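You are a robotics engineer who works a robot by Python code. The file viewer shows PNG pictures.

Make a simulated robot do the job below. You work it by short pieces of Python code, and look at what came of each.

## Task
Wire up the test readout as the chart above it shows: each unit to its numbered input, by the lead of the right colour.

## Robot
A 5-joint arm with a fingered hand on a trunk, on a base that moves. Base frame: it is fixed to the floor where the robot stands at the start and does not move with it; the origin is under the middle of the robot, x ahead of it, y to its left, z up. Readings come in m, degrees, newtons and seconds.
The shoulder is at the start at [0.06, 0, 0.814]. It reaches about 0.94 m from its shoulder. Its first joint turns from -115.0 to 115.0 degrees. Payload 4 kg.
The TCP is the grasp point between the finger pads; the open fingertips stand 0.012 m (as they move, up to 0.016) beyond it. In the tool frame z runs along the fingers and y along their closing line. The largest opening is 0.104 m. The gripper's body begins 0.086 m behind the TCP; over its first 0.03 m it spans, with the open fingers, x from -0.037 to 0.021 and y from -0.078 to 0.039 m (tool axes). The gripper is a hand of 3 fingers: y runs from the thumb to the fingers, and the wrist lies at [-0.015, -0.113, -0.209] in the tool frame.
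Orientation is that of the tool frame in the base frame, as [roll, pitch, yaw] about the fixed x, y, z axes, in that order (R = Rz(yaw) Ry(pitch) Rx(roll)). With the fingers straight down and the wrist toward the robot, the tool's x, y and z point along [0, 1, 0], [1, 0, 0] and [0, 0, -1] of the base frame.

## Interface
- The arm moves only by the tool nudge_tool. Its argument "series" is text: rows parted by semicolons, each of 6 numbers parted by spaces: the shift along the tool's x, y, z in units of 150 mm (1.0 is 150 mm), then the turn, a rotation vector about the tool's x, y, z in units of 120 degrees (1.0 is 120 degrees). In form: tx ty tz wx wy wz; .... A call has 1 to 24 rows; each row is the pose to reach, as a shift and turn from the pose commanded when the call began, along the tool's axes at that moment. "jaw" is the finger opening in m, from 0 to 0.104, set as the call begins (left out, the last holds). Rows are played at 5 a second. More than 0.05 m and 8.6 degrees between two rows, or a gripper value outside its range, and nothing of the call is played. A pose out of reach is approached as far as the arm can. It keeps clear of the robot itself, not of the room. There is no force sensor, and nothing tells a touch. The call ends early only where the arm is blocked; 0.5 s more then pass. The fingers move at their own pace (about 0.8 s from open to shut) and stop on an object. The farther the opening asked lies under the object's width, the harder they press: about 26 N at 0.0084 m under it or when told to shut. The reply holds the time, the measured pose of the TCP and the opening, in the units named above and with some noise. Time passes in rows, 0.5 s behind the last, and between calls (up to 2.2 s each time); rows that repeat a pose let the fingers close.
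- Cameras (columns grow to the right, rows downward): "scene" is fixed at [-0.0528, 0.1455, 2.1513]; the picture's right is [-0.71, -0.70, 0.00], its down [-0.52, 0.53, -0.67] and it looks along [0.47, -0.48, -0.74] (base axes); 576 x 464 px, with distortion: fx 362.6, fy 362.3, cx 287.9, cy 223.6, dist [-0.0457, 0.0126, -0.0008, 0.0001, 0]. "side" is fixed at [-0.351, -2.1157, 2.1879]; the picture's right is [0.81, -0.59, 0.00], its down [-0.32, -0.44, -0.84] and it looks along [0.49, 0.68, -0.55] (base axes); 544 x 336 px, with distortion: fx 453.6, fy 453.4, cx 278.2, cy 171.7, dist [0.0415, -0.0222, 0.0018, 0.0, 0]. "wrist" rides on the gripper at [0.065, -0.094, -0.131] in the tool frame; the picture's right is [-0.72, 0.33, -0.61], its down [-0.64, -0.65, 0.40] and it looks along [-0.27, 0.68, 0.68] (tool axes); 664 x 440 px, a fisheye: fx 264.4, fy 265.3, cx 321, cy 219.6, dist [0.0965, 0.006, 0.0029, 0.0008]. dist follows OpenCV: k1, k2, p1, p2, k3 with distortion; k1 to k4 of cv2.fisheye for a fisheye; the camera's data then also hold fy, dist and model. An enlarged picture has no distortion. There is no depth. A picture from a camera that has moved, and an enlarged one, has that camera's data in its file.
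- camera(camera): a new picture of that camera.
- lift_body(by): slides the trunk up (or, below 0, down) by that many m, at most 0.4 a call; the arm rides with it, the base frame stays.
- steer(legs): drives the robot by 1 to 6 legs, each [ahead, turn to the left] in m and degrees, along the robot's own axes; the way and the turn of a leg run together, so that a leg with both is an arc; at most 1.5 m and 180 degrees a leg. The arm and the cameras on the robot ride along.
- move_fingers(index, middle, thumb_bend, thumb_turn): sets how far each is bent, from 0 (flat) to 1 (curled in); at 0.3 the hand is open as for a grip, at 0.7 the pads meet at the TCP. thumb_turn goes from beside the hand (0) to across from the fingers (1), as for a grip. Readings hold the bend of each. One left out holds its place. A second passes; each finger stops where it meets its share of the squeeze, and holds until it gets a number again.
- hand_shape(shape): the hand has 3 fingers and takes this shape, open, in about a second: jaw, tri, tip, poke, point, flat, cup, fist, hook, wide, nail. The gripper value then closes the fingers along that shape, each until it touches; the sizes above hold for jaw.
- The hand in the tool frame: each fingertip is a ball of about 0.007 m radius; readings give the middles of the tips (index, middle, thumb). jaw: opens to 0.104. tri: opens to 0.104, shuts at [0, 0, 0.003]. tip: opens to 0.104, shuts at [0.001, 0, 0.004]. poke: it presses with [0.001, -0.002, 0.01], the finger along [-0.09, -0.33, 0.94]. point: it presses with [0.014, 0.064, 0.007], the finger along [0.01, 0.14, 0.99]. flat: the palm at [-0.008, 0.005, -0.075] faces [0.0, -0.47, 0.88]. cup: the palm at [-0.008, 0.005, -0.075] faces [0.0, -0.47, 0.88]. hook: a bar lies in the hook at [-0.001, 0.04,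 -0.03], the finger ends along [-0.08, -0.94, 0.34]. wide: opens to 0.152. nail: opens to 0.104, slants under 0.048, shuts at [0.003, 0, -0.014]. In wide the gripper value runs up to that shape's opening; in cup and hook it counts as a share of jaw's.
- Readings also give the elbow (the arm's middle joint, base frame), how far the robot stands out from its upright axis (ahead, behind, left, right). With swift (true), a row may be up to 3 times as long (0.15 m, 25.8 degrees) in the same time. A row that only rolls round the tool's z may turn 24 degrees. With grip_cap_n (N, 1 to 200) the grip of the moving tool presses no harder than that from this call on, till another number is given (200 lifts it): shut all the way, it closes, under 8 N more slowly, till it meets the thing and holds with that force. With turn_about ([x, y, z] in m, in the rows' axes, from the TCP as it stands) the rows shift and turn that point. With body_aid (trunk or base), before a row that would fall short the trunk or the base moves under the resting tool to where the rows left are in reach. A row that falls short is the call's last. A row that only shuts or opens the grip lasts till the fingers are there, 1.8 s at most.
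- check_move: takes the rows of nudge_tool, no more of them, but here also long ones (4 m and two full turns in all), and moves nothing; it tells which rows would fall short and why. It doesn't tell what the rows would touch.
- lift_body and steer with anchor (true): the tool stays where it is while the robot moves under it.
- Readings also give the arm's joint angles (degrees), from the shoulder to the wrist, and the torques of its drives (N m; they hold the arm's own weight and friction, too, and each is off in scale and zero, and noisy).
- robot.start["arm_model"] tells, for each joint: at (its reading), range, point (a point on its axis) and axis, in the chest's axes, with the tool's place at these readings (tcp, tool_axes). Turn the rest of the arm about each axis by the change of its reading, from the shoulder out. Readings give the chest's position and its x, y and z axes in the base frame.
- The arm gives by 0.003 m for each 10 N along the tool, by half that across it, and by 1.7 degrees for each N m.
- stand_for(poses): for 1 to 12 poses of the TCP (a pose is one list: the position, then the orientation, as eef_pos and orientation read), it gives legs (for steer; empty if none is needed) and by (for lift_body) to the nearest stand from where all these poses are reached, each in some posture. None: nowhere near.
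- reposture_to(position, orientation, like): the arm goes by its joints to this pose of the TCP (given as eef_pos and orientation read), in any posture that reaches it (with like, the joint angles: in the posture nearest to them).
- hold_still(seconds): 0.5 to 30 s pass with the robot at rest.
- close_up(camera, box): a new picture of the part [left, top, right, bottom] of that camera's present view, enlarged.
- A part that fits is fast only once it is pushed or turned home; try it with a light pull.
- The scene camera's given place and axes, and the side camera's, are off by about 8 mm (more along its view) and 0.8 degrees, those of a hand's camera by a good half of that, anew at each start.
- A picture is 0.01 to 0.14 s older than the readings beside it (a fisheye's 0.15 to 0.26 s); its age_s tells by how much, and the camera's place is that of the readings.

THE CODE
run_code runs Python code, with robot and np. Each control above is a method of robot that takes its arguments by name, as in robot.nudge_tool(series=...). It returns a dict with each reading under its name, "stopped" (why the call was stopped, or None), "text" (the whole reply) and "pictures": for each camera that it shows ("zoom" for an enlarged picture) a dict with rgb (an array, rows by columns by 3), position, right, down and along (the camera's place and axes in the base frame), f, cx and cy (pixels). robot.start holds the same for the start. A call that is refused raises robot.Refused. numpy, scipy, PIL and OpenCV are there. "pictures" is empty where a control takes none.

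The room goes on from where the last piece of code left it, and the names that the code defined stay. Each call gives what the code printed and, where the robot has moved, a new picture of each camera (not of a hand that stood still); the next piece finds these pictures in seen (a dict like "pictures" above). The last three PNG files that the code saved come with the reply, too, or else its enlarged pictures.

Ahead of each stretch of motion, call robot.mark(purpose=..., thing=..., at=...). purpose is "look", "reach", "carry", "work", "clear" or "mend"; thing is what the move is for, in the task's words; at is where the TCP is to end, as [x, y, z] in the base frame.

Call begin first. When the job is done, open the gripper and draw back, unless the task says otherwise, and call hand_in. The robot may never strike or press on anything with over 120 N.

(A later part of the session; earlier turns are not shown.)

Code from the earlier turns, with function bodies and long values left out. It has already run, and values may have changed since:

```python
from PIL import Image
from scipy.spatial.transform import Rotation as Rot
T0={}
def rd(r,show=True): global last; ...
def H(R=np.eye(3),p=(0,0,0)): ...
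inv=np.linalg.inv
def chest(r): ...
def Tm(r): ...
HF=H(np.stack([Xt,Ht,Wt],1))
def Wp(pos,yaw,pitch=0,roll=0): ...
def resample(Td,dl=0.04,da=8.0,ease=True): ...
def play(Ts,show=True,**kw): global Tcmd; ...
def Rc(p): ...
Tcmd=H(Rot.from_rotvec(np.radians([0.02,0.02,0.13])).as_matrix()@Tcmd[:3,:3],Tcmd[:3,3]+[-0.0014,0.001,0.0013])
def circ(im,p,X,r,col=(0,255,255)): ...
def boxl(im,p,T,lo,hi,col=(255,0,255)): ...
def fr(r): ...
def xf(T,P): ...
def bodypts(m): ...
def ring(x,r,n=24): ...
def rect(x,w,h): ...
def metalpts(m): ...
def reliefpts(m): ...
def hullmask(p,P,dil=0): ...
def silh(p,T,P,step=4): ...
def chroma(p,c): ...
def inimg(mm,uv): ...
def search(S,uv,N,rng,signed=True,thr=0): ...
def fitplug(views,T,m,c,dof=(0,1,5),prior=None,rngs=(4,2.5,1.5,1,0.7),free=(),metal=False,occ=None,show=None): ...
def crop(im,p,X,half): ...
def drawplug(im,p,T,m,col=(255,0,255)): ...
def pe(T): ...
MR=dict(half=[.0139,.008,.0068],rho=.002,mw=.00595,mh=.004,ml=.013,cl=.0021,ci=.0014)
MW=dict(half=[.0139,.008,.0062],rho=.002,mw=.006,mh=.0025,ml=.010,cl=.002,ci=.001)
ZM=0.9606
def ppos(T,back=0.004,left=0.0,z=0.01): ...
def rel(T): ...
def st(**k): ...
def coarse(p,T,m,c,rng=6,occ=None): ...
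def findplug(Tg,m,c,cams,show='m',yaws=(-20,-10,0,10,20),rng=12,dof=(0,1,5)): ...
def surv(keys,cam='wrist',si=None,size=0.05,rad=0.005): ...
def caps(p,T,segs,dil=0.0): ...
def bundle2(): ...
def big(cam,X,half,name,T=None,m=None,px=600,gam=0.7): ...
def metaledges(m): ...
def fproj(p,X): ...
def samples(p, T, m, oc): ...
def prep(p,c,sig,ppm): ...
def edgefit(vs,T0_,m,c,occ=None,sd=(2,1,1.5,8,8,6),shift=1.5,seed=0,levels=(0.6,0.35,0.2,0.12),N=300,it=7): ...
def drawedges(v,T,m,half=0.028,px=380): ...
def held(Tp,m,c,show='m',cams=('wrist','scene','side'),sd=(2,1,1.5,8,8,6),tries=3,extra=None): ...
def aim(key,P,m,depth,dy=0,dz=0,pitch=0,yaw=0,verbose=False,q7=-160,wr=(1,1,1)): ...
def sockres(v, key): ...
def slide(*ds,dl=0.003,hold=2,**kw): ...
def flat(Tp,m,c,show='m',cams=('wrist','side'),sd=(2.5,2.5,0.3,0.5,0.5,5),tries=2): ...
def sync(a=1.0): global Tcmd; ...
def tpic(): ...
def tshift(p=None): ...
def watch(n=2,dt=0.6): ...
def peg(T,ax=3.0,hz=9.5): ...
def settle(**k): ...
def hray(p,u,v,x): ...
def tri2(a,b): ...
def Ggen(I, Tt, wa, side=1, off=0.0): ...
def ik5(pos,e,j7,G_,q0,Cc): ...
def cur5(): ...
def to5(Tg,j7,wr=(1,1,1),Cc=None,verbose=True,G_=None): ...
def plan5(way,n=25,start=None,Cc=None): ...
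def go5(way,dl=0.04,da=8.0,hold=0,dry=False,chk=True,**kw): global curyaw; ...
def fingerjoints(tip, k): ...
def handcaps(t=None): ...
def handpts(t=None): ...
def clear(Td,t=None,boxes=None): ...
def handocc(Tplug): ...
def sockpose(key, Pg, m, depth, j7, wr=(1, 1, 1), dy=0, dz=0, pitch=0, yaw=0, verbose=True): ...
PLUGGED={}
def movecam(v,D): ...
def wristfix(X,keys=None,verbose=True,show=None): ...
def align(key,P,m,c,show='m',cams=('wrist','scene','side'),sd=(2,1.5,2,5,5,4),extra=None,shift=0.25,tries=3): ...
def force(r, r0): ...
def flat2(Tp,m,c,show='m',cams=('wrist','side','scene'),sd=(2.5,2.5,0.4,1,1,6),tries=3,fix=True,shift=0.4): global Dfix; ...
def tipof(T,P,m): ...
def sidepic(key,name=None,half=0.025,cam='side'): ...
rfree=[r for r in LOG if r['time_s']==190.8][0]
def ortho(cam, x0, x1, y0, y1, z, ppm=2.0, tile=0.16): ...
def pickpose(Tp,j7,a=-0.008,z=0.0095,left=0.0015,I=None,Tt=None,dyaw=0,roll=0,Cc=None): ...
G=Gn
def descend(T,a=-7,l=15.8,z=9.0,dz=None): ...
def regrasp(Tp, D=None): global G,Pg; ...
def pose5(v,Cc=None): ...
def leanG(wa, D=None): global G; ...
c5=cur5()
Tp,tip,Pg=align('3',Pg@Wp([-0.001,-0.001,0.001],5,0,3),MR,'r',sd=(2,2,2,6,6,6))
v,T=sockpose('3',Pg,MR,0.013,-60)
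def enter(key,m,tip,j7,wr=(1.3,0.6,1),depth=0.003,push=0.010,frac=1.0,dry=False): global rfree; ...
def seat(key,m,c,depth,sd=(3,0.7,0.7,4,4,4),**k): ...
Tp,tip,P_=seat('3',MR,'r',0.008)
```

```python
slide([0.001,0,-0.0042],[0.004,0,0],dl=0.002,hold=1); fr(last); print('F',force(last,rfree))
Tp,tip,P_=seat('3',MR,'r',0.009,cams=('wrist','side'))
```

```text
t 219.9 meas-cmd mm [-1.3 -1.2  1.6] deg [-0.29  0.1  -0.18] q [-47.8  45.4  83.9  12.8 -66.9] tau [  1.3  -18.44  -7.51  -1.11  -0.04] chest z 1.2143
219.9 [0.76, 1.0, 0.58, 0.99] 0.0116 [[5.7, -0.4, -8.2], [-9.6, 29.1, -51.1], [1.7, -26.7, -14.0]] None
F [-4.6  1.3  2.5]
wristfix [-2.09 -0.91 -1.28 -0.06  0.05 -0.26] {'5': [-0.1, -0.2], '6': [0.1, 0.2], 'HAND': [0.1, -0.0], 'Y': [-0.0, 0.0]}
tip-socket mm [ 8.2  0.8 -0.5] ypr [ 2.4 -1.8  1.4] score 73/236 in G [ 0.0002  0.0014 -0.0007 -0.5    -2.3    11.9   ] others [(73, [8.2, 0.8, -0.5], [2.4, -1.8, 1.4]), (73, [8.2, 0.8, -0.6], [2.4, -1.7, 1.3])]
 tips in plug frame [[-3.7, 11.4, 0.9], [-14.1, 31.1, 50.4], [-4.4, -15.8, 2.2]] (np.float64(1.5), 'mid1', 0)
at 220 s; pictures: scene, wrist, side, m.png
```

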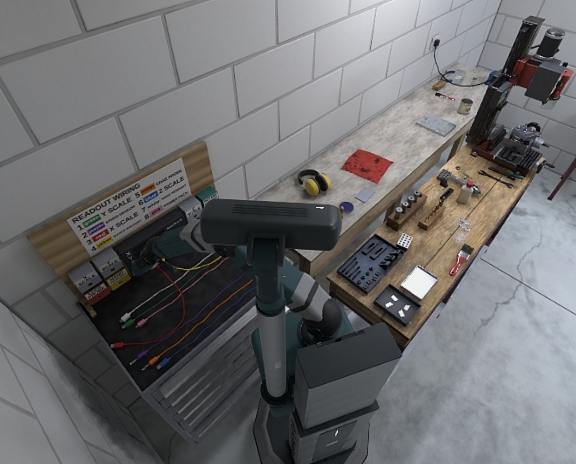

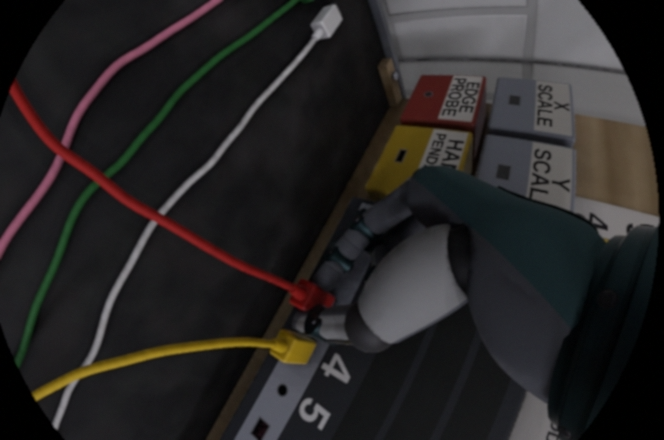

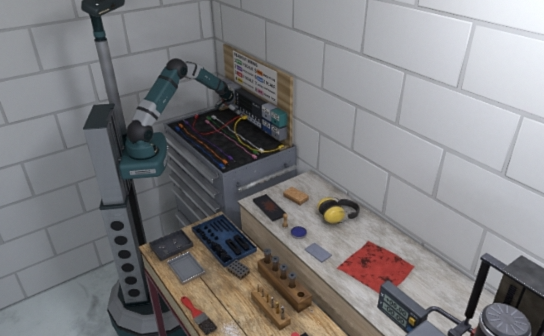

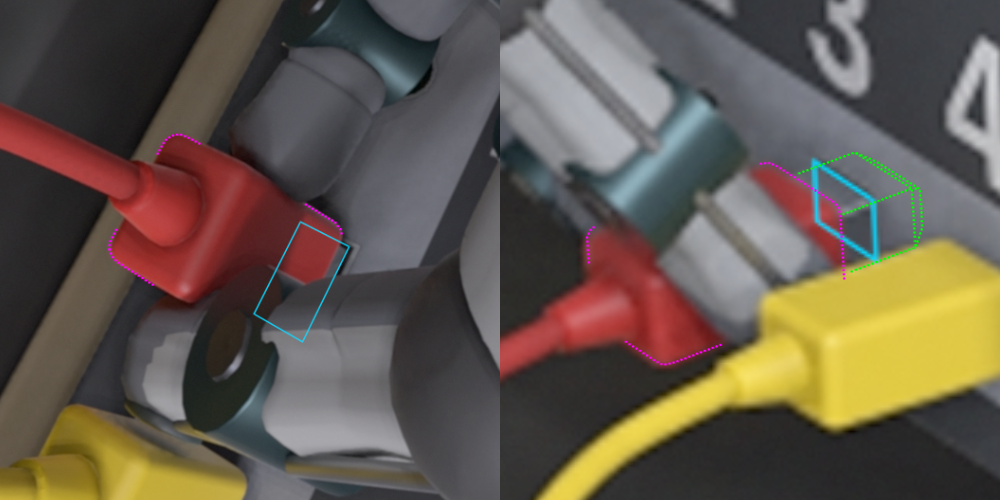

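```python
robot.mark(purpose="work",thing="press the red plug home in input 3",at=[0.857,-0.082,1.031])
slide([-0.001,0.0012,0.0008],dl=0.002,hold=2,grip_cap_n=2); fr(last); print('F',force(last,rfree))
```

```text
t 220.6 meas-cmd mm [ 0.5  1.4 -0.5] deg [-0.19  0.19 -0.12] q [-47.9  45.6  83.7  12.9 -66.8] tau [ -0.45 -19.29  -6.96  -0.62   0.09] chest z 1.2144
220.6 [0.76, 1.0, 0.69, 1.0] 0.0144 [[4.9, -2.1, -9.7], [-9.6, 29.1, -51.1], [0.5, -29.9, -15.4]] None
F [-0.2 -0.   0.3]
at 221 s; pictures: scene, wrist, side
```

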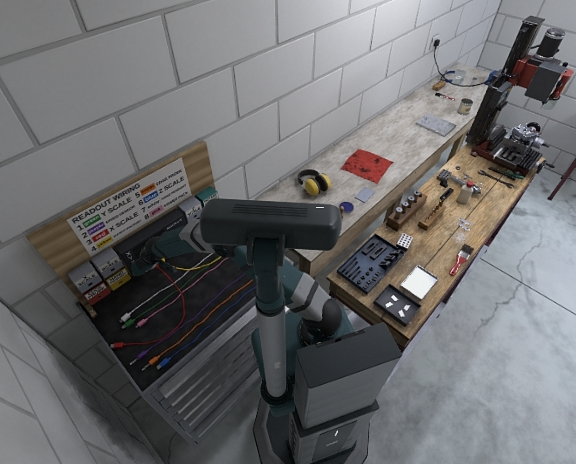

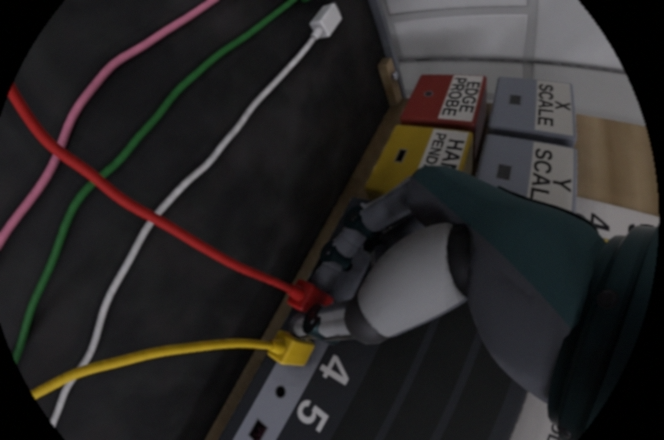

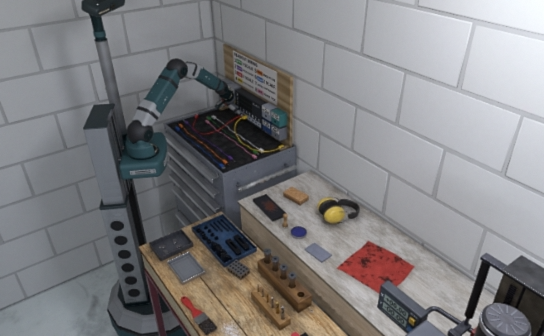

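```python
FORK=np.array([[0.005,-0.0005,-0.004],[-0.001,-0.0185,-0.009]])
def forkpose(key,m,depth,back=0.0085,dy=0,dz=0):
    # hand state with the fork's tips level behind the body's rear face
    c5=cur5(); rear=T0[key]+[depth-m['ml']-2*m['half'][0],0,0]
    def tips(v): return xf(pose5(v)@HF,FORK)
    dj=min(range(-14,15,2),key=lambda d:(lambda t:(t[0,0]-t[1,0])**2+0.5*(t[0,2]-t[1,2])**2)(tips(c5+[0,0,0,0,d]))+(d*1e-4)**2)
    v=c5+[0,0,0,0,dj]; v[:3]+=rear+[-back,dy,dz]-tips(v).mean(0); print('fork tips from rear face',np.round((tips(v)-rear)*1000,1).tolist(),'dj',dj); return v
off=(Tcmd@G@P_)[:3,3]-Tp[:3,3]; print('cmd-true',np.round(off*1000,1))
vf=forkpose('3',MR,0.0082,dy=0.0005,dz=0.001); c5=cur5(); print(vf-c5)
go5([c5+[-0.016,0,0,0,0]],dl=0.005,chk=False); fr(last)
go5([vf],dl=0.005,chk=False,grip_cap_n=12); fr(last)
st(index=0.75,thumb_bend=0.64)
Tp,tip,P_=seat('3',MR,'r',0.008,cams=('wrist','side'))
```

```text
cmd-true [2.5 3.3 0.4]
fork tips from rear face [[-8.4, 10.3, 0.5], [-8.6, -9.3, 1.5]] dj 10
[-0.0254 -0.0048  0.002   0.     10.    ]
clear mm {'panel': (np.float64(1.1), 'mid1', 0), 'board': (np.float64(47.1), 'mid1', 0), 'mat': (np.float64(63.1), 'thumbtip', 0)}
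t 222.0 meas-cmd mm [-0.1  1.1 -0.1] deg [ 0.12  0.27 -0.25] q [-48.3  43.4  87.9  10.9 -66.5] tau [ -0.02 -19.98  -6.78  -0.49   0.08] chest z 1.2144
222.0 [0.76, 1.0, 0.6, 1.0] 0.0156 [[4.2, -1.3, -8.9], [-9.6, 29.1, -51.1], [-0.9, -29.2, -15.9]] None
clear mm {'panel': (np.float64(17.5), 'mid1', 0), 'board': (np.float64(63.5), 'mid1', 0), 'mat': (np.float64(63.0), 'idx2', 0)}
t 222.7 meas-cmd mm [ 1.1  0.9 -0.9] deg [ 0.1   0.2  -0.03] q [-47.7  42.1  89.3  10.7 -56.8] tau [ -0.13 -19.08  -7.11  -0.55   0.06] chest z 1.2144
222.7 [0.76, 1.0, 0.57, 1.0] 0.0065 [[4.7, -1.1, -8.8], [-9.6, 29.1, -51.1], [1.7, -22.2, -12.5]] None
223.9 [0.74, 1.0, 0.69, 1.0] 0.0022 [[4.8, -0.7, -3.1], [-9.6, 29.1, -51.1], [1.0, -15.9, -7.3]] None
    [  0.2  -19.74  -8.14  -1.49  -0.01]
wristfix [-1.25 -0.46  0.28 -0.01  0.02 -0.07] {'5': [-0.2, -0.2], '6': [0.1, 0.2], 'HAND': [0.0, -0.0], 'Y': [0.0, 0.0]}
tip-socket mm [ 7.1  0.4 -0.3] ypr [ 2.6 -0.5  2.5] score 75/261 in G [ 0.0246  0.0053 -0.0016  7.6    -3.9     6.7   ] others [(75, [7.1, 0.3, -0.3], [2.5, -0.7, 2.5]), (74, [7.1, 0.4, -0.4], [2.7, -0.5, 2.5])]
 tips in plug frame [[-23.0, 11.7, 1.0], [-34.2, 28.2, 55.7], [-25.0, -4.4, 1.7]] (np.float64(21.1), 'mid1', 0)
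at 224 s; pictures: scene, wrist, side, m.png
```

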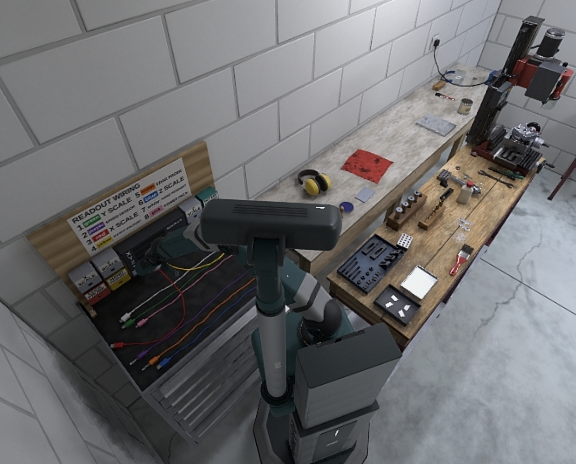

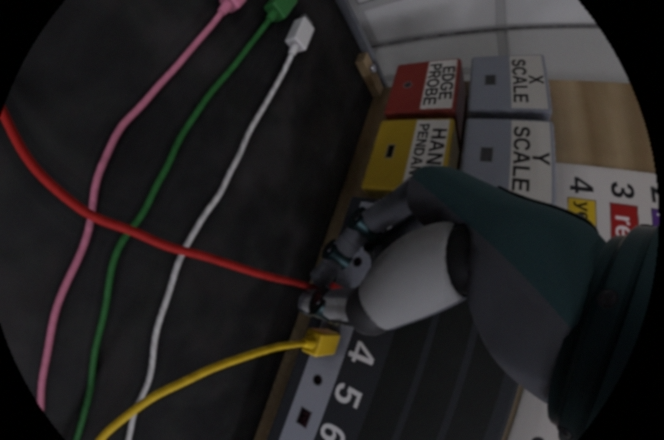

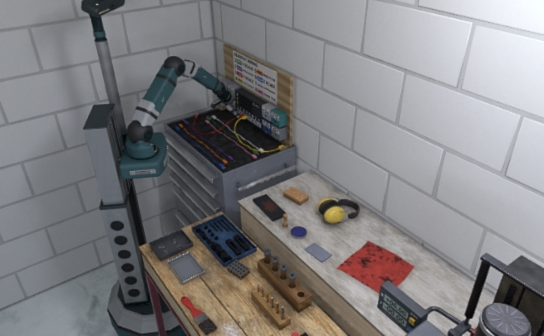

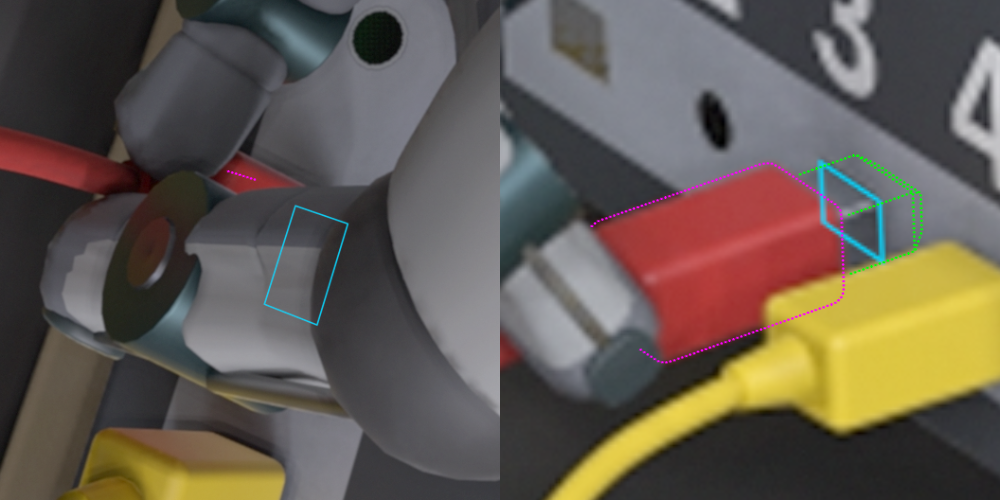

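```python
slide([0.004,-0.0018,0],[0.011,0,0],dl=0.003,hold=1); fr(last); print('F',force(last,rfree))
Tp,tip,P_=seat('3',MR,'r',0.011,cams=('wrist','side'))
```

```text
t 225.7 meas-cmd mm [-6.7  2.5 -0.3] deg [-0.35  0.47 -0.14] q [-47.3  43.7  86.4  12.6 -57.1] tau [  9.68 -23.55 -13.12  -4.05  -0.81] chest z 1.2143
225.7 [0.76, 1.0, 0.62, 1.0] 0.003 [[4.7, -1.6, -7.1], [-9.6, 29.1, -51.1], [-0.1, -19.8, -10.1]] None
F [-20.4   9.3  -0.4]
wristfix [-1.42  0.09  0.87 -0.06  0.    0.04] {'5': [-0.1, -0.2], '6': [0.1, 0.1], 'HAND': [-0.0, -0.0], 'Y': [0.0, 0.0]}
tip-socket mm [13.4  0.1 -0.4] ypr [ 1.   0.8 -1. ] score 77/246 in G [ 0.0211  0.004  -0.0011  6.2    -2.6     3.7   ] others [(77, [13.4, 0.1, -0.5], [1.2, 0.9, -0.8]), (77, [13.4, 0.1, -0.5], [1.1, 0.9, -0.9])]
 tips in plug frame [[-22.1, 10.2, 3.2], [-32.5, 25.2, 55.6], [-22.6, -8.9, 1.7]] (np.float64(10.8), 'mid1', 0)
at 226 s; pictures: scene, wrist, side, m.png
```

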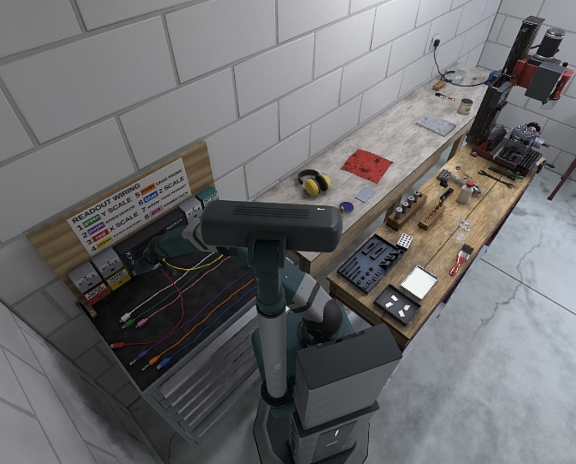

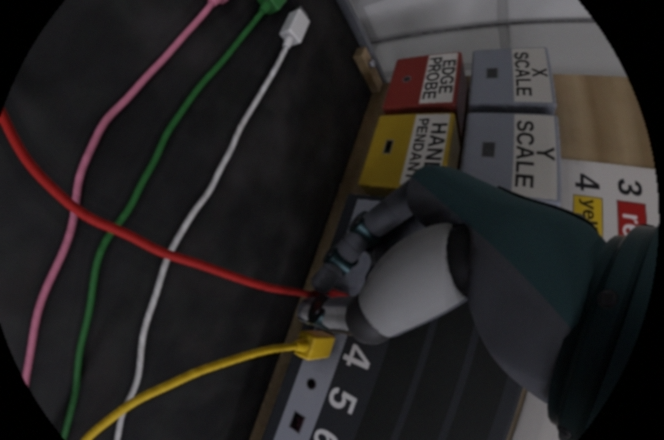

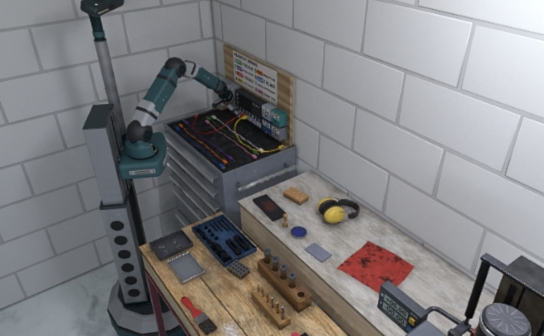

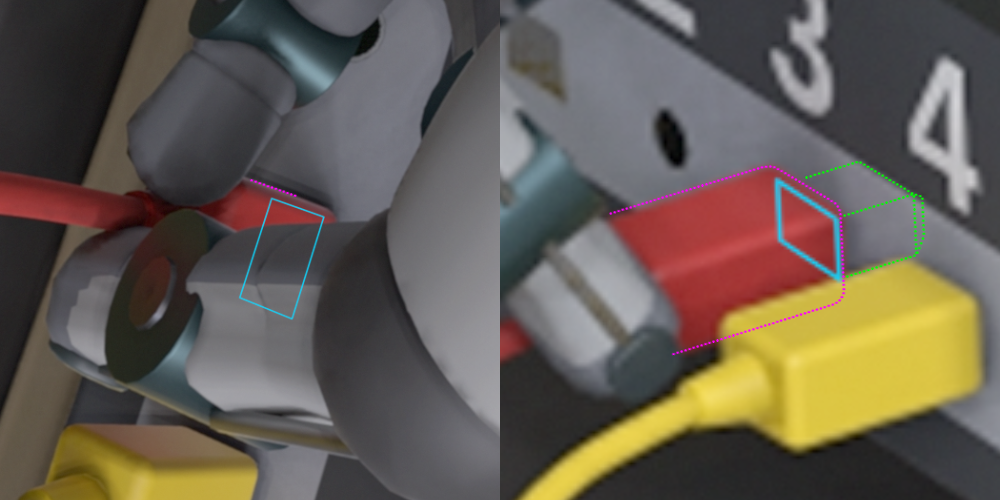

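```python
robot.mark(purpose="work",thing="light pull on the red plug in input 3",at=[0.85,-0.082,1.031])
slide([-0.007,0.001,0],[-0.0045,0,0],dl=0.0035,hold=0); fr(last); print('F',force(last,rfree))
Tp,tip,P_=seat('3',MR,'r',0.013,cams=('wrist','side'),show=None)
if tip[0]>0.0122:
    robot.mark(purpose="clear",thing="red plug in input 3",at=[0.82,-0.10,1.08])
    st(index=0.765,thumb_bend=0.47); PLUGGED['3']='r'
    c5=cur5(); go5([c5+[-0.004,0.002,0.018,0,0],c5+[-0.025,-0.02,0.05,4,3]],hold=1); fr(last)
    Tp,tip,P_=seat('3',MR,'r',0.013,cams=('wrist','side'))
    Image.fromarray(ortho('side',0.50,0.95,-0.49,0.23,ZM+0.004,1.6)).save('h3.png')
```

```text
t 227.0 meas-cmd mm [1.8 0.2 0.4] deg [ 0.07  0.11 -0.23] q [-47.5  42.5  88.4  11.  -56.9] tau [ -1.77 -18.85  -6.36  -0.38   0.15] chest z 1.2137
227.0 [0.75, 1.0, 0.63, 1.0] 0.0025 [[3.4, -0.1, -4.0], [-9.6, 29.1, -51.1], [-1.0, -17.0, -8.4]] None
F [ 1.3 -1.5  0.7]
wristfix [-0.76 -0.71 -0.05 -0.04  0.05 -0.21] {'5': [-0.2, -0.2], '6': [0.1, 0.2], 'HAND': [0.1, -0.0], 'Y': [-0.0, 0.0]}
tip-socket mm [13.1 -0.4 -0.3] ypr [ 0.8  0.2 -0.7] score 83/249 in G [ 0.0229  0.006  -0.0008  6.2    -2.9     3.5   ] others [(83, [13.1, -0.4, -0.3], [0.8, 0.2, -0.7]), (83, [13.1, -0.4, -0.3], [0.8, 0.2, -0.7])]
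 tips in plug frame [[-21.1, 10.0, 1.9], [-34.2, 23.2, 55.7], [-22.5, -7.9, 1.8]] (np.float64(13.9), 'mid1', 0)
228.4 [0.75, 1.0, 0.51, 1.0] 0.0237 [[5.8, -0.2, -3.6], [-9.6, 29.1, -51.1], [-3.6, -32.7, -21.0]] None
    [  0.35 -19.03  -7.11  -0.6    0.03]
clear mm {'panel': (np.float64(15.9), 'mid1', 0), 'board': (np.float64(61.9), 'mid1', 0), 'mat': (np.float64(62.4), 'idxtip', 0)}
t 229.7 meas-cmd mm [-0.1 -0.  -0.7] deg [ 0.11  0.03 -0.01] q [-46.4  35.   91.   19.9 -53.9] tau [ -0.03 -18.12  -7.19  -0.52   0.03] chest z 1.2137
229.7 [0.76, 1.0, 0.51, 1.0] 0.0195 [[5.4, -2.2, -7.0], [-9.6, 29.1, -51.1], [-2.5, -32.7, -20.1]] None
wristfix [-1.75  2.1  -0.22  0.14 -0.13  0.  ] {'2': [-0.0, 0.1], '1': [-0.1, 0.0], '6': [-0.1, -0.1], '7': [0.1, -0.1], 'HAND': [0.2, 0.0], 'Y': [0.0, -0.1], '8': [0.0, 0.1]}
tip-socket mm [13.1  0.7 -0.5] ypr [ 2.1 -0.4  1.1] score 131/337 in G [ 0.0532  0.0328 -0.043  10.5    -7.9     4.3   ] others [(131, [13.1, 0.7, -0.5], [2.1, -0.4, 1.1]), (131, [13.1, 0.7, -0.5], [2.1, -0.4, 1.1])]
 tips in plug frame [[-52.2, -7.3, 52.4], [-56.0, 9.5, 105.8], [-60.1, -40.1, 57.3]] (np.float64(36.5), 'mid1', 0)
at 230 s; pictures: scene, wrist, side, m.png, h3.png
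```

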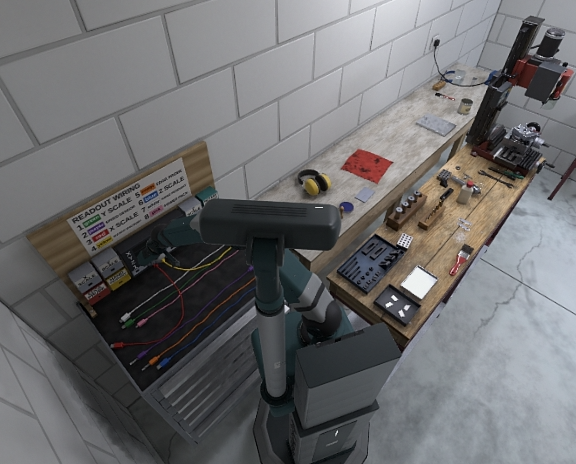

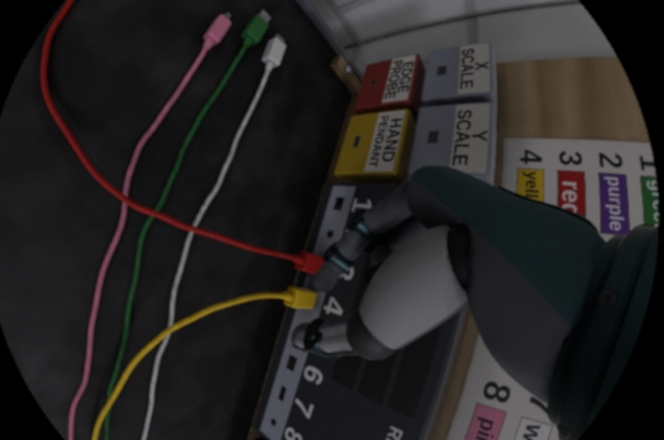

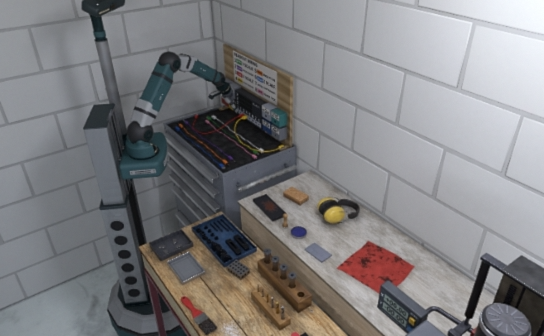

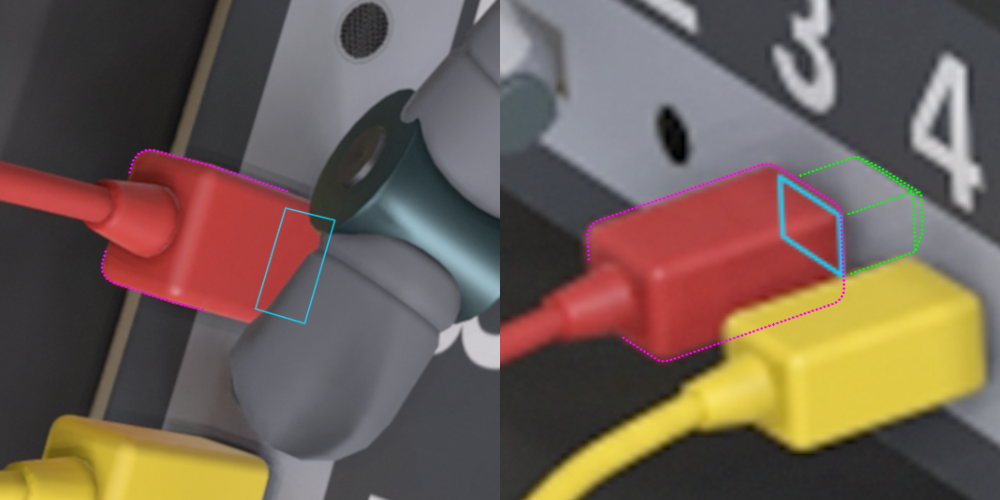

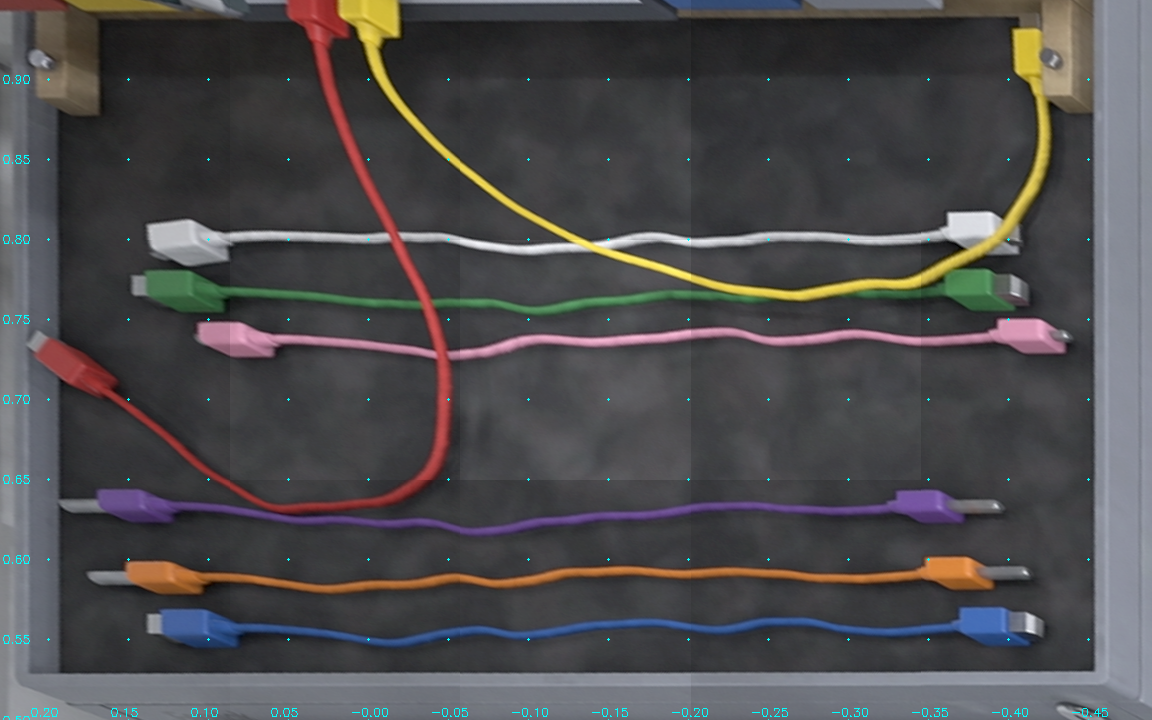

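```python
Tw=Wp([0.8005,-0.388,ZM+0.0062],-89)
G,vp=pickpose(Tw,0,a=-0.008,left=0.002)
robot.mark(purpose="reach",thing="white lead's right plug",at=[float(x) for x in vp[:3]])
go5([[0.80,-0.25,1.075,62,-30],vp+[-0.003,0.015,0.06,-2,-5],vp+[0,0,0.026,0,0]],hold=3); fr(last)
Tw=flat2(Tw,MW,'w',cams=('wrist','side'),sd=(4,3,0.4,1,1,5))
big('wrist',Tw[:3,3]+[-0.01,0,0],0.045,'h2',px=800); big('side',Tw[:3,3]+[-0.01,0,0],0.045,'h1',px=800)
```

```text
wa 0.06 residual 0.0 deg e,j7 [72.9 -1.3] q [-16.2  49.5  82.3  31.1  -1.3] G [  0.8024  -0.38     0.9701 -89.       0.       0.    ]
clear mm {'panel': (np.float64(3.0), 'palm', 74), 'board': (np.float64(49.0), 'palm', 74), 'mat': (np.float64(26.3), 'idxtip', 74)}
t 232.8 meas-cmd mm [ 0.2 -0.5 -0.9] deg [ 0.04  0.35 -0.02] q [-16.2  47.   82.3  33.9  -1.2] tau [ -0.52 -20.81  -6.34  -0.41   0.02] chest z 1.2137
232.8 [0.76, 1.0, 0.51, 1.0] 0.0195 [[5.4, -2.2, -7.0], [-9.6, 29.1, -51.1], [-2.5, -32.7, -20.1]] None
wristfix [ 0.25  1.69 -0.98  0.34  0.07  0.12] {'SPEED': [0.2, 0.0], 'ROT': [-0.1, 0.0], '8': [-0.1, -0.0]}
plug [  0.8026  -0.3867   0.9669 -88.8     -0.6      0.1   ] score 171/394 [array([-0.2,  0.4])] []
 tips in plug frame [[-7.8, 16.0, 25.2], [-6.6, -17.9, 29.1]] above mat [31.4 35.3] true-cmd [ 0.5  1.  -1.7]
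at 233 s; pictures: scene, wrist, side, m.png, h2.png, h1.png
```

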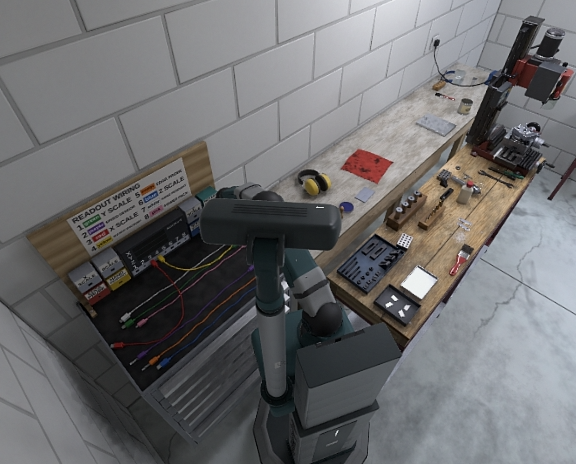

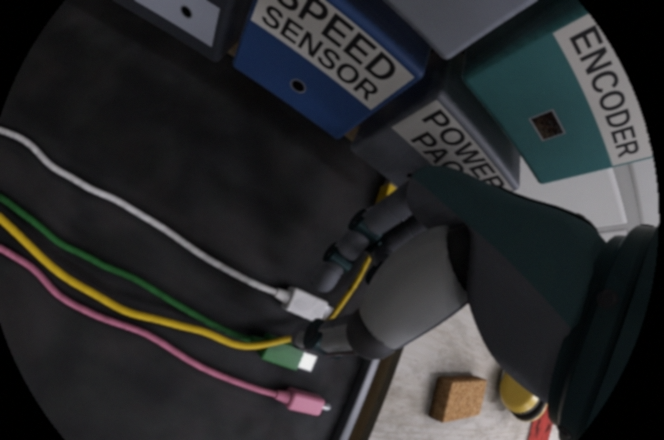

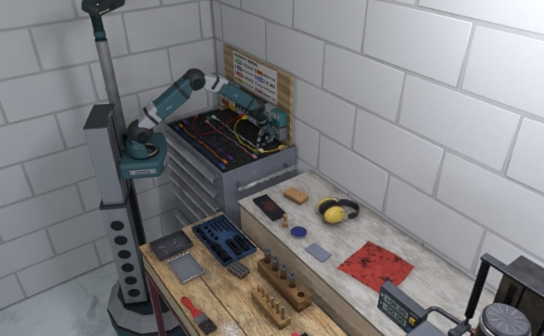

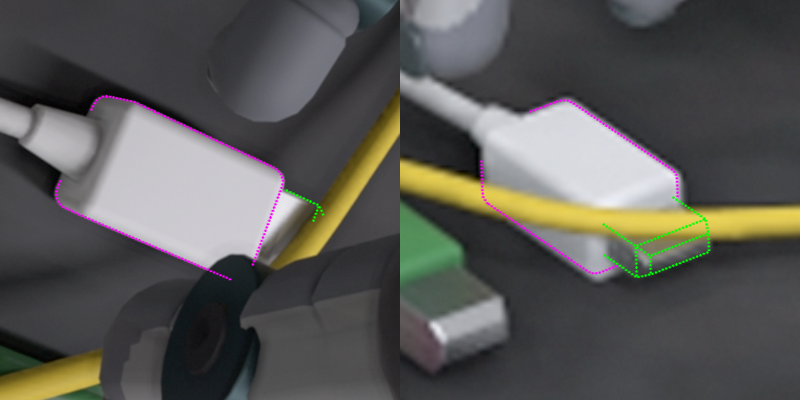

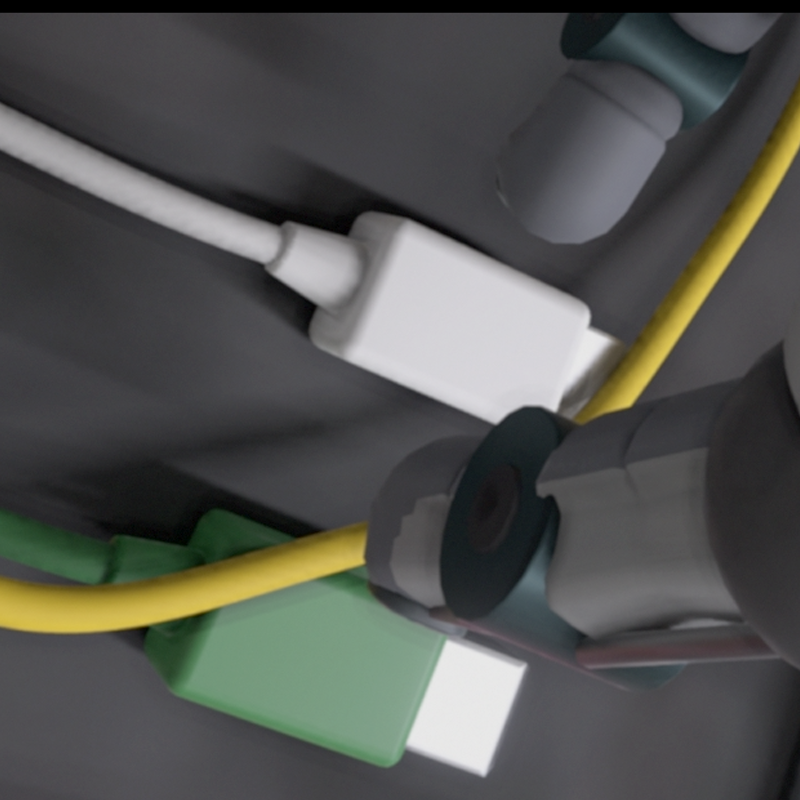

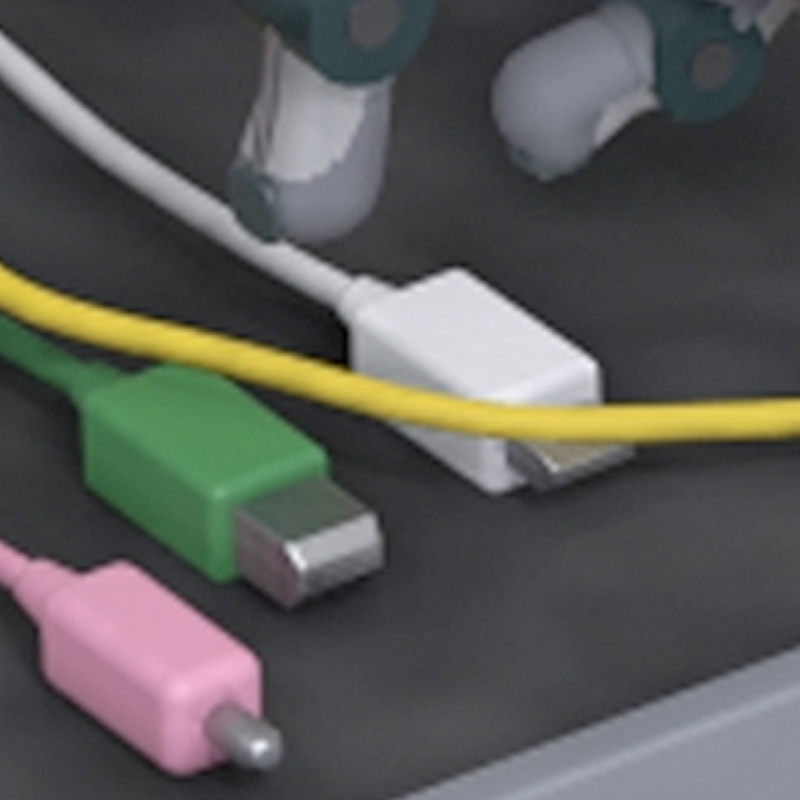

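```python
descend(Tw,a=-7.5,l=16.0,z=9.3); print(rel(Tw))
st(thumb_bend=0.585)
Tw2=flat2(Tw@H(p=[0,0.003,0]),MW,'w',sd=(2,2.5,1,4,4,6),cams=('wrist','side'))
```

```text
t 234.3 meas-cmd mm [ 0.  -0.7 -1.3] deg [0.04 0.35 0.08] q [-16.2  49.4  82.2  31.7  -1.3] tau [ -0.51 -19.97  -6.83  -0.36   0.06] chest z 1.2137
[[-6.0, 15.5, 9.0], [12.3, 29.6, 60.2], [-4.8, -18.3, 12.8]]
235.3 [0.75, 1.0, 0.58, 1.0] 0.0115 [[3.8, 0.1, -4.9], [-9.6, 29.1, -51.1], [-1.7, -24.3, -14.2]] None
    [ -0.25 -18.87  -6.19  -0.27   0.05]
wristfix [-0.48  0.84 -1.09  0.29 -0.09 -0.04] {'SPEED': [-0.0, -0.1], 'ROT': [-0.0, 0.1]}
plug [  0.8086  -0.3865   0.9668 -93.      -0.3     -3.2   ] score 88/236 [array([-0.5,  0.3])] []
 tips in plug frame [[-6.8, 12.5, 2.5], [-4.6, -14.0, 2.8]] above mat [8.  9.8] true-cmd [ 1.2  1.4 -0.8]
at 235 s; pictures: scene, wrist, side, m.png
```

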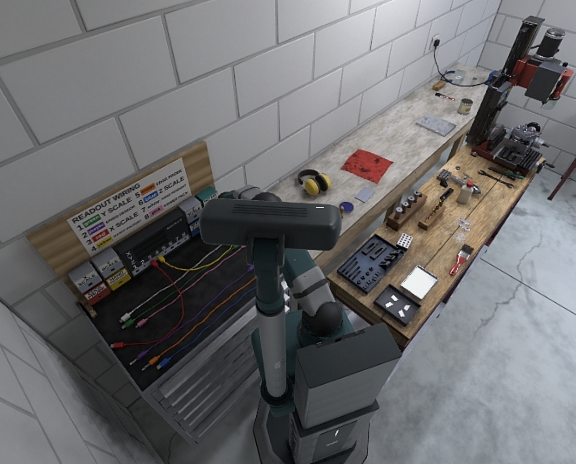

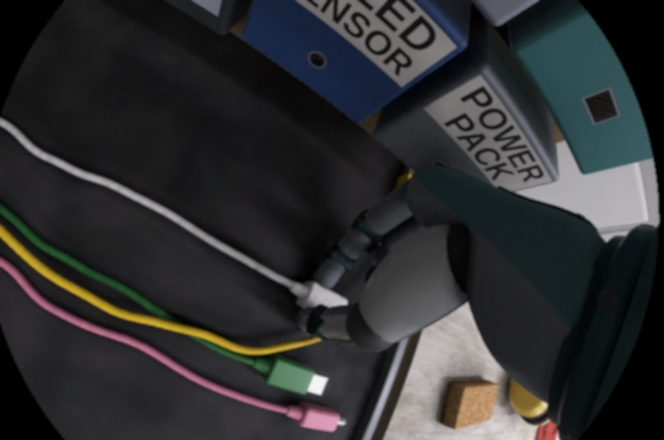

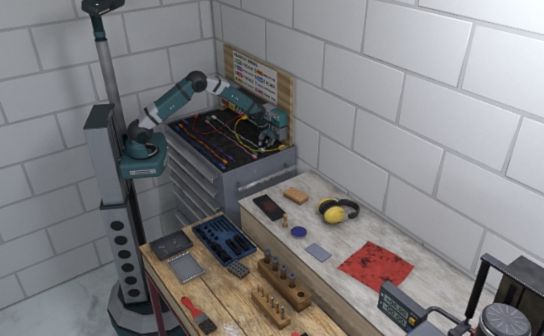

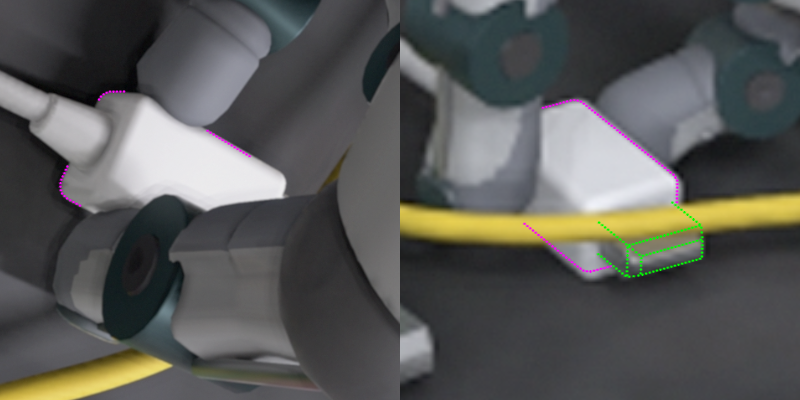

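```python
regrasp(Tw2,Dfix); G0=G.copy()
robot.mark(purpose="carry",thing="white lead's plug to input 7",at=[0.87,-0.206,1.031])
def pivotpose(pos,e,j7,Cc=None):
    # hand state at lean e with the pinch line level; G is turned to lie level there
    global G
    Cc=chest(last) if Cc is None else Cc; f=lambda j:(pose5([*pos,e,j],Cc)@G)[2,1]
    from scipy.optimize import brentq
    j=brentq(f,j7-40,j7+40,xtol=0.05); v=np.r_[pos,e,j]; R=(pose5(v,Cc)@G)[:3,:3]; G=G@H(Rot.from_rotvec([0,np.arctan2(R[2,0],R[2,2]),0]).as_matrix())
    print('pivot',np.round(v,4),pe(pose5(v,Cc)@G),clear([pose5(v,Cc)])); return v
vv=pivotpose([0.853,-0.25,ZM+0.0092],34,-65); c5=cur5()
go5([c5+[0,0.012,0.002,0,0],c5+[0.001,0.028,0.008,0,-2],[0.825,-0.325,1.02,58,-30],[0.845,-0.27,1.01,40,vv[4]+6],vv+[0,0,0.010,0,0]],dl=0.03,chk=False); fr(last)
go5([vv],dl=0.005,hold=3,chk=False,grip_cap_n=4); fr(last)
Tp=flat2(Tcmd@G@Pg,MW,'w',sd=(2.5,2,2,6,10,6),cams=('wrist','side'))
```

```text
w in plug frame [ 0.033  0.34  -0.94 ] pinch a,u [-5.7  2.6]
pivot [  0.853   -0.25     0.9698  34.     -68.0856] [  0.853   -0.25     0.9698 -18.4     -0.       0.    ] {'panel': (np.float64(22.8), 'mid1', 0), 'board': (np.float64(66.0), 'mid1', 0), 'mat': (np.float64(1.3), 'idxtip', 0)}
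clear mm {'panel': (np.float64(-0.8), 'palm', 21), 'board': (np.float64(45.2), 'palm', 21), 'mat': (np.float64(1.9), 'idxtip', 0)}
t 238.7 meas-cmd mm [ 0.3 -1.1 -1.2] deg [-0.03  0.01  0.01] q [-33.6  44.2 108.5 -28.6 -68.1] tau [ -1.23 -17.54  -4.18  -0.44   0.21] chest z 1.2138
238.7 [0.75, 1.0, 0.58, 1.0] 0.0113 [[3.8, 0.1, -4.9], [-9.6, 29.1, -51.1], [-1.7, -24.3, -14.2]] None
clear mm {'panel': (np.float64(20.2), 'mid1', 0), 'board': (np.float64(66.0), 'mid1', 24), 'mat': (np.float64(1.3), 'idxtip', 24)}
t 239.8 meas-cmd mm [ 1.5 -0.4 -1.2] deg [ 0.01  0.08 -0.1 ] q [-33.7  45.7 108.  -29.5 -68. ] tau [ -0.72 -17.52  -4.51  -0.55   0.15] chest z 1.2137
239.8 [0.75, 1.0, 0.56, 1.0] 0.0114 [[3.8, 0.1, -4.9], [-9.6, 29.1, -51.1], [-1.7, -24.3, -14.2]] None
wristfix [-1.06 -0.56 -0.3   0.1  -0.15 -0.06] {'SPEED': [-0.1, -0.0], 'Z': [0.0, 0.0]}
plug [  0.8597  -0.2536   0.9675 -19.6     -0.6      0.6   ] score 103/215 [array([0.1, 0.3])] []
 tips in plug frame [[-7.5, 12.9, -0.1], [-5.9, -13.6, 1.9]] above mat [6.8 8.6] true-cmd [ 0.4 -0.9 -1.5]
at 240 s; pictures: scene, wrist, side, m.png
```

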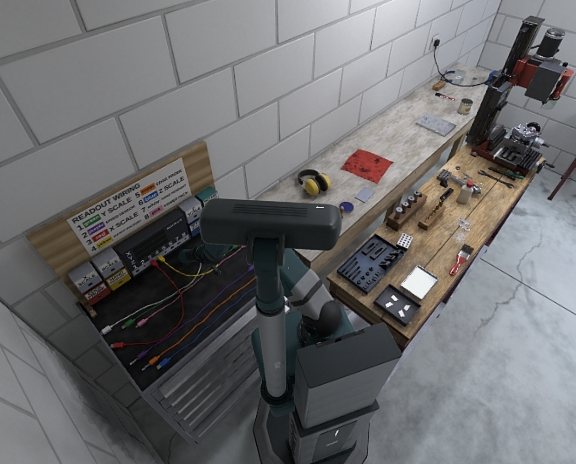

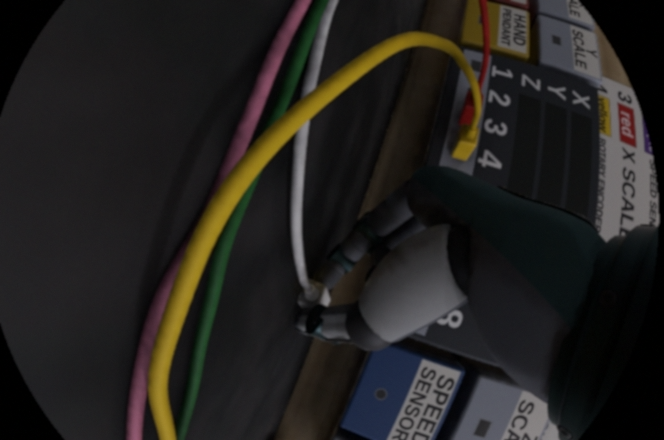

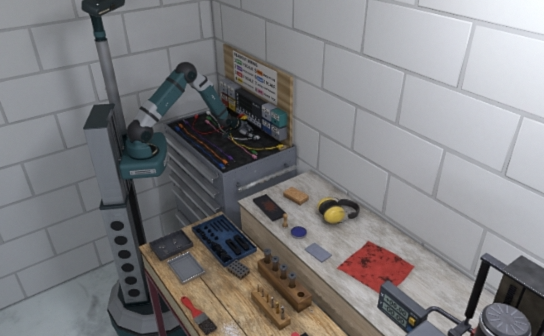

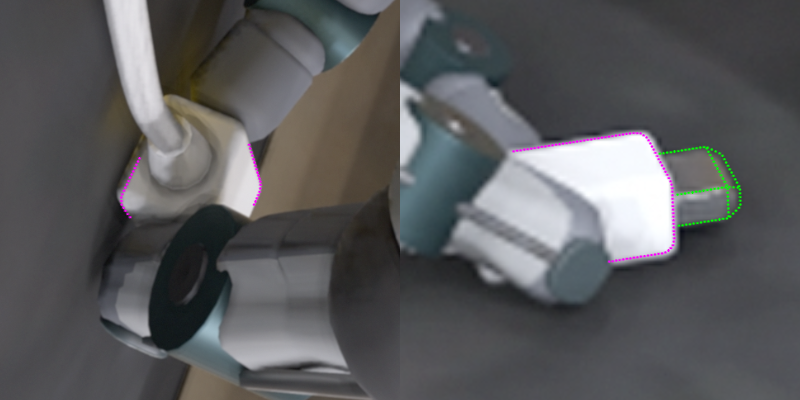

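```python
regrasp(Tp,Dfix); Pg0=Pg.copy(); Pp_=Wp([-0.001,-0.002,0.001],10,0,2)@Pg
v,T=sockpose('7',Pp_,MW,-0.007,-60,wr=(1.5,1,1)); c5=cur5()
go5([c5+[-0.002,0.002,0.015,1,0],v],hold=1,dl=0.02,chk=False,grip_cap_n=12); fr(last)
st(index=0.782)
Tp,tip,Pg=align('7',Pp_,MW,'w',sd=(2,2,2,6,8,6)); print(np.round(xf(inv(Pg)@inv(G),np.array(last['fingertips']))*1000,1))
enter('7',MW,tip,-60,dry=True)
Image.fromarray(ortho('side',0.50,0.95,-0.49,0.23,ZM+0.004,1.6)).save('h3.png')
```

```text
w in plug frame [ 0.744  0.351 -0.569] pinch a,u [-6.7  0.9]
q [-38.1  38.1 108.  -21.1 -71.8] res r,p,y [-0.9 -0.4 -2.9] mm [-0.  0. -0.]
clear mm {'panel': (np.float64(21.3), 'mid1', 49), 'board': (np.float64(66.0), 'mid1', 0), 'mat': (np.float64(1.3), 'idxtip', 0)}
t 241.4 meas-cmd mm [ 1.6  1.6 -0.1] deg [-0.06  0.02  0.17] q [-38.2  38.3 107.9 -21.1 -71.8] tau [ -0.68 -17.55  -5.91  -0.89   0.12] chest z 1.2137
241.4 [0.75, 1.0, 0.57, 1.0] 0.012 [[3.8, 0.1, -4.9], [-9.6, 29.1, -51.1], [-0.7, -25.3, -14.6]] None
242.3 [0.77, 1.0, 0.55, 1.0] 0.0122 [[5.1, -1.9, -11.2], [-9.6, 29.1, -51.1], [-1.1, -27.5, -15.6]] None
    [ -0.45 -17.73  -5.77  -0.85   0.1 ]
wristfix [-0.91  0.45  0.05  0.08 -0.    0.05] {'SPEED': [-0.0, 0.0], '2': [0.1, -0.0], '1': [-0.1, -0.0]}
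tip-socket mm [-6.7 -3.9  0.8] ypr [-8.6 -8.7 -3. ] score 82/229 in G [ 0.0065 -0.0041 -0.0026  3.7    -8.     -0.2   ] others [(82, [-6.7, -3.9, 0.8], [-8.6, -8.7, -3.0]), (82, [-6.7, -3.9, 0.8], [-8.6, -8.7, -3.0])]
[[-10.9  13.8   5.1]
 [-30.4  28.6  51.7]
 [ -6.7 -12.4   3.9]]
cmd-true [-0.7 -2.1  0.2] e,j7 [ 36.9995 -71.8265] entry ypr [-8.5 -6.9 -3.7] shift mm -4.5 3.6
at 242 s; pictures: scene, wrist, side, m.png, h3.png
```

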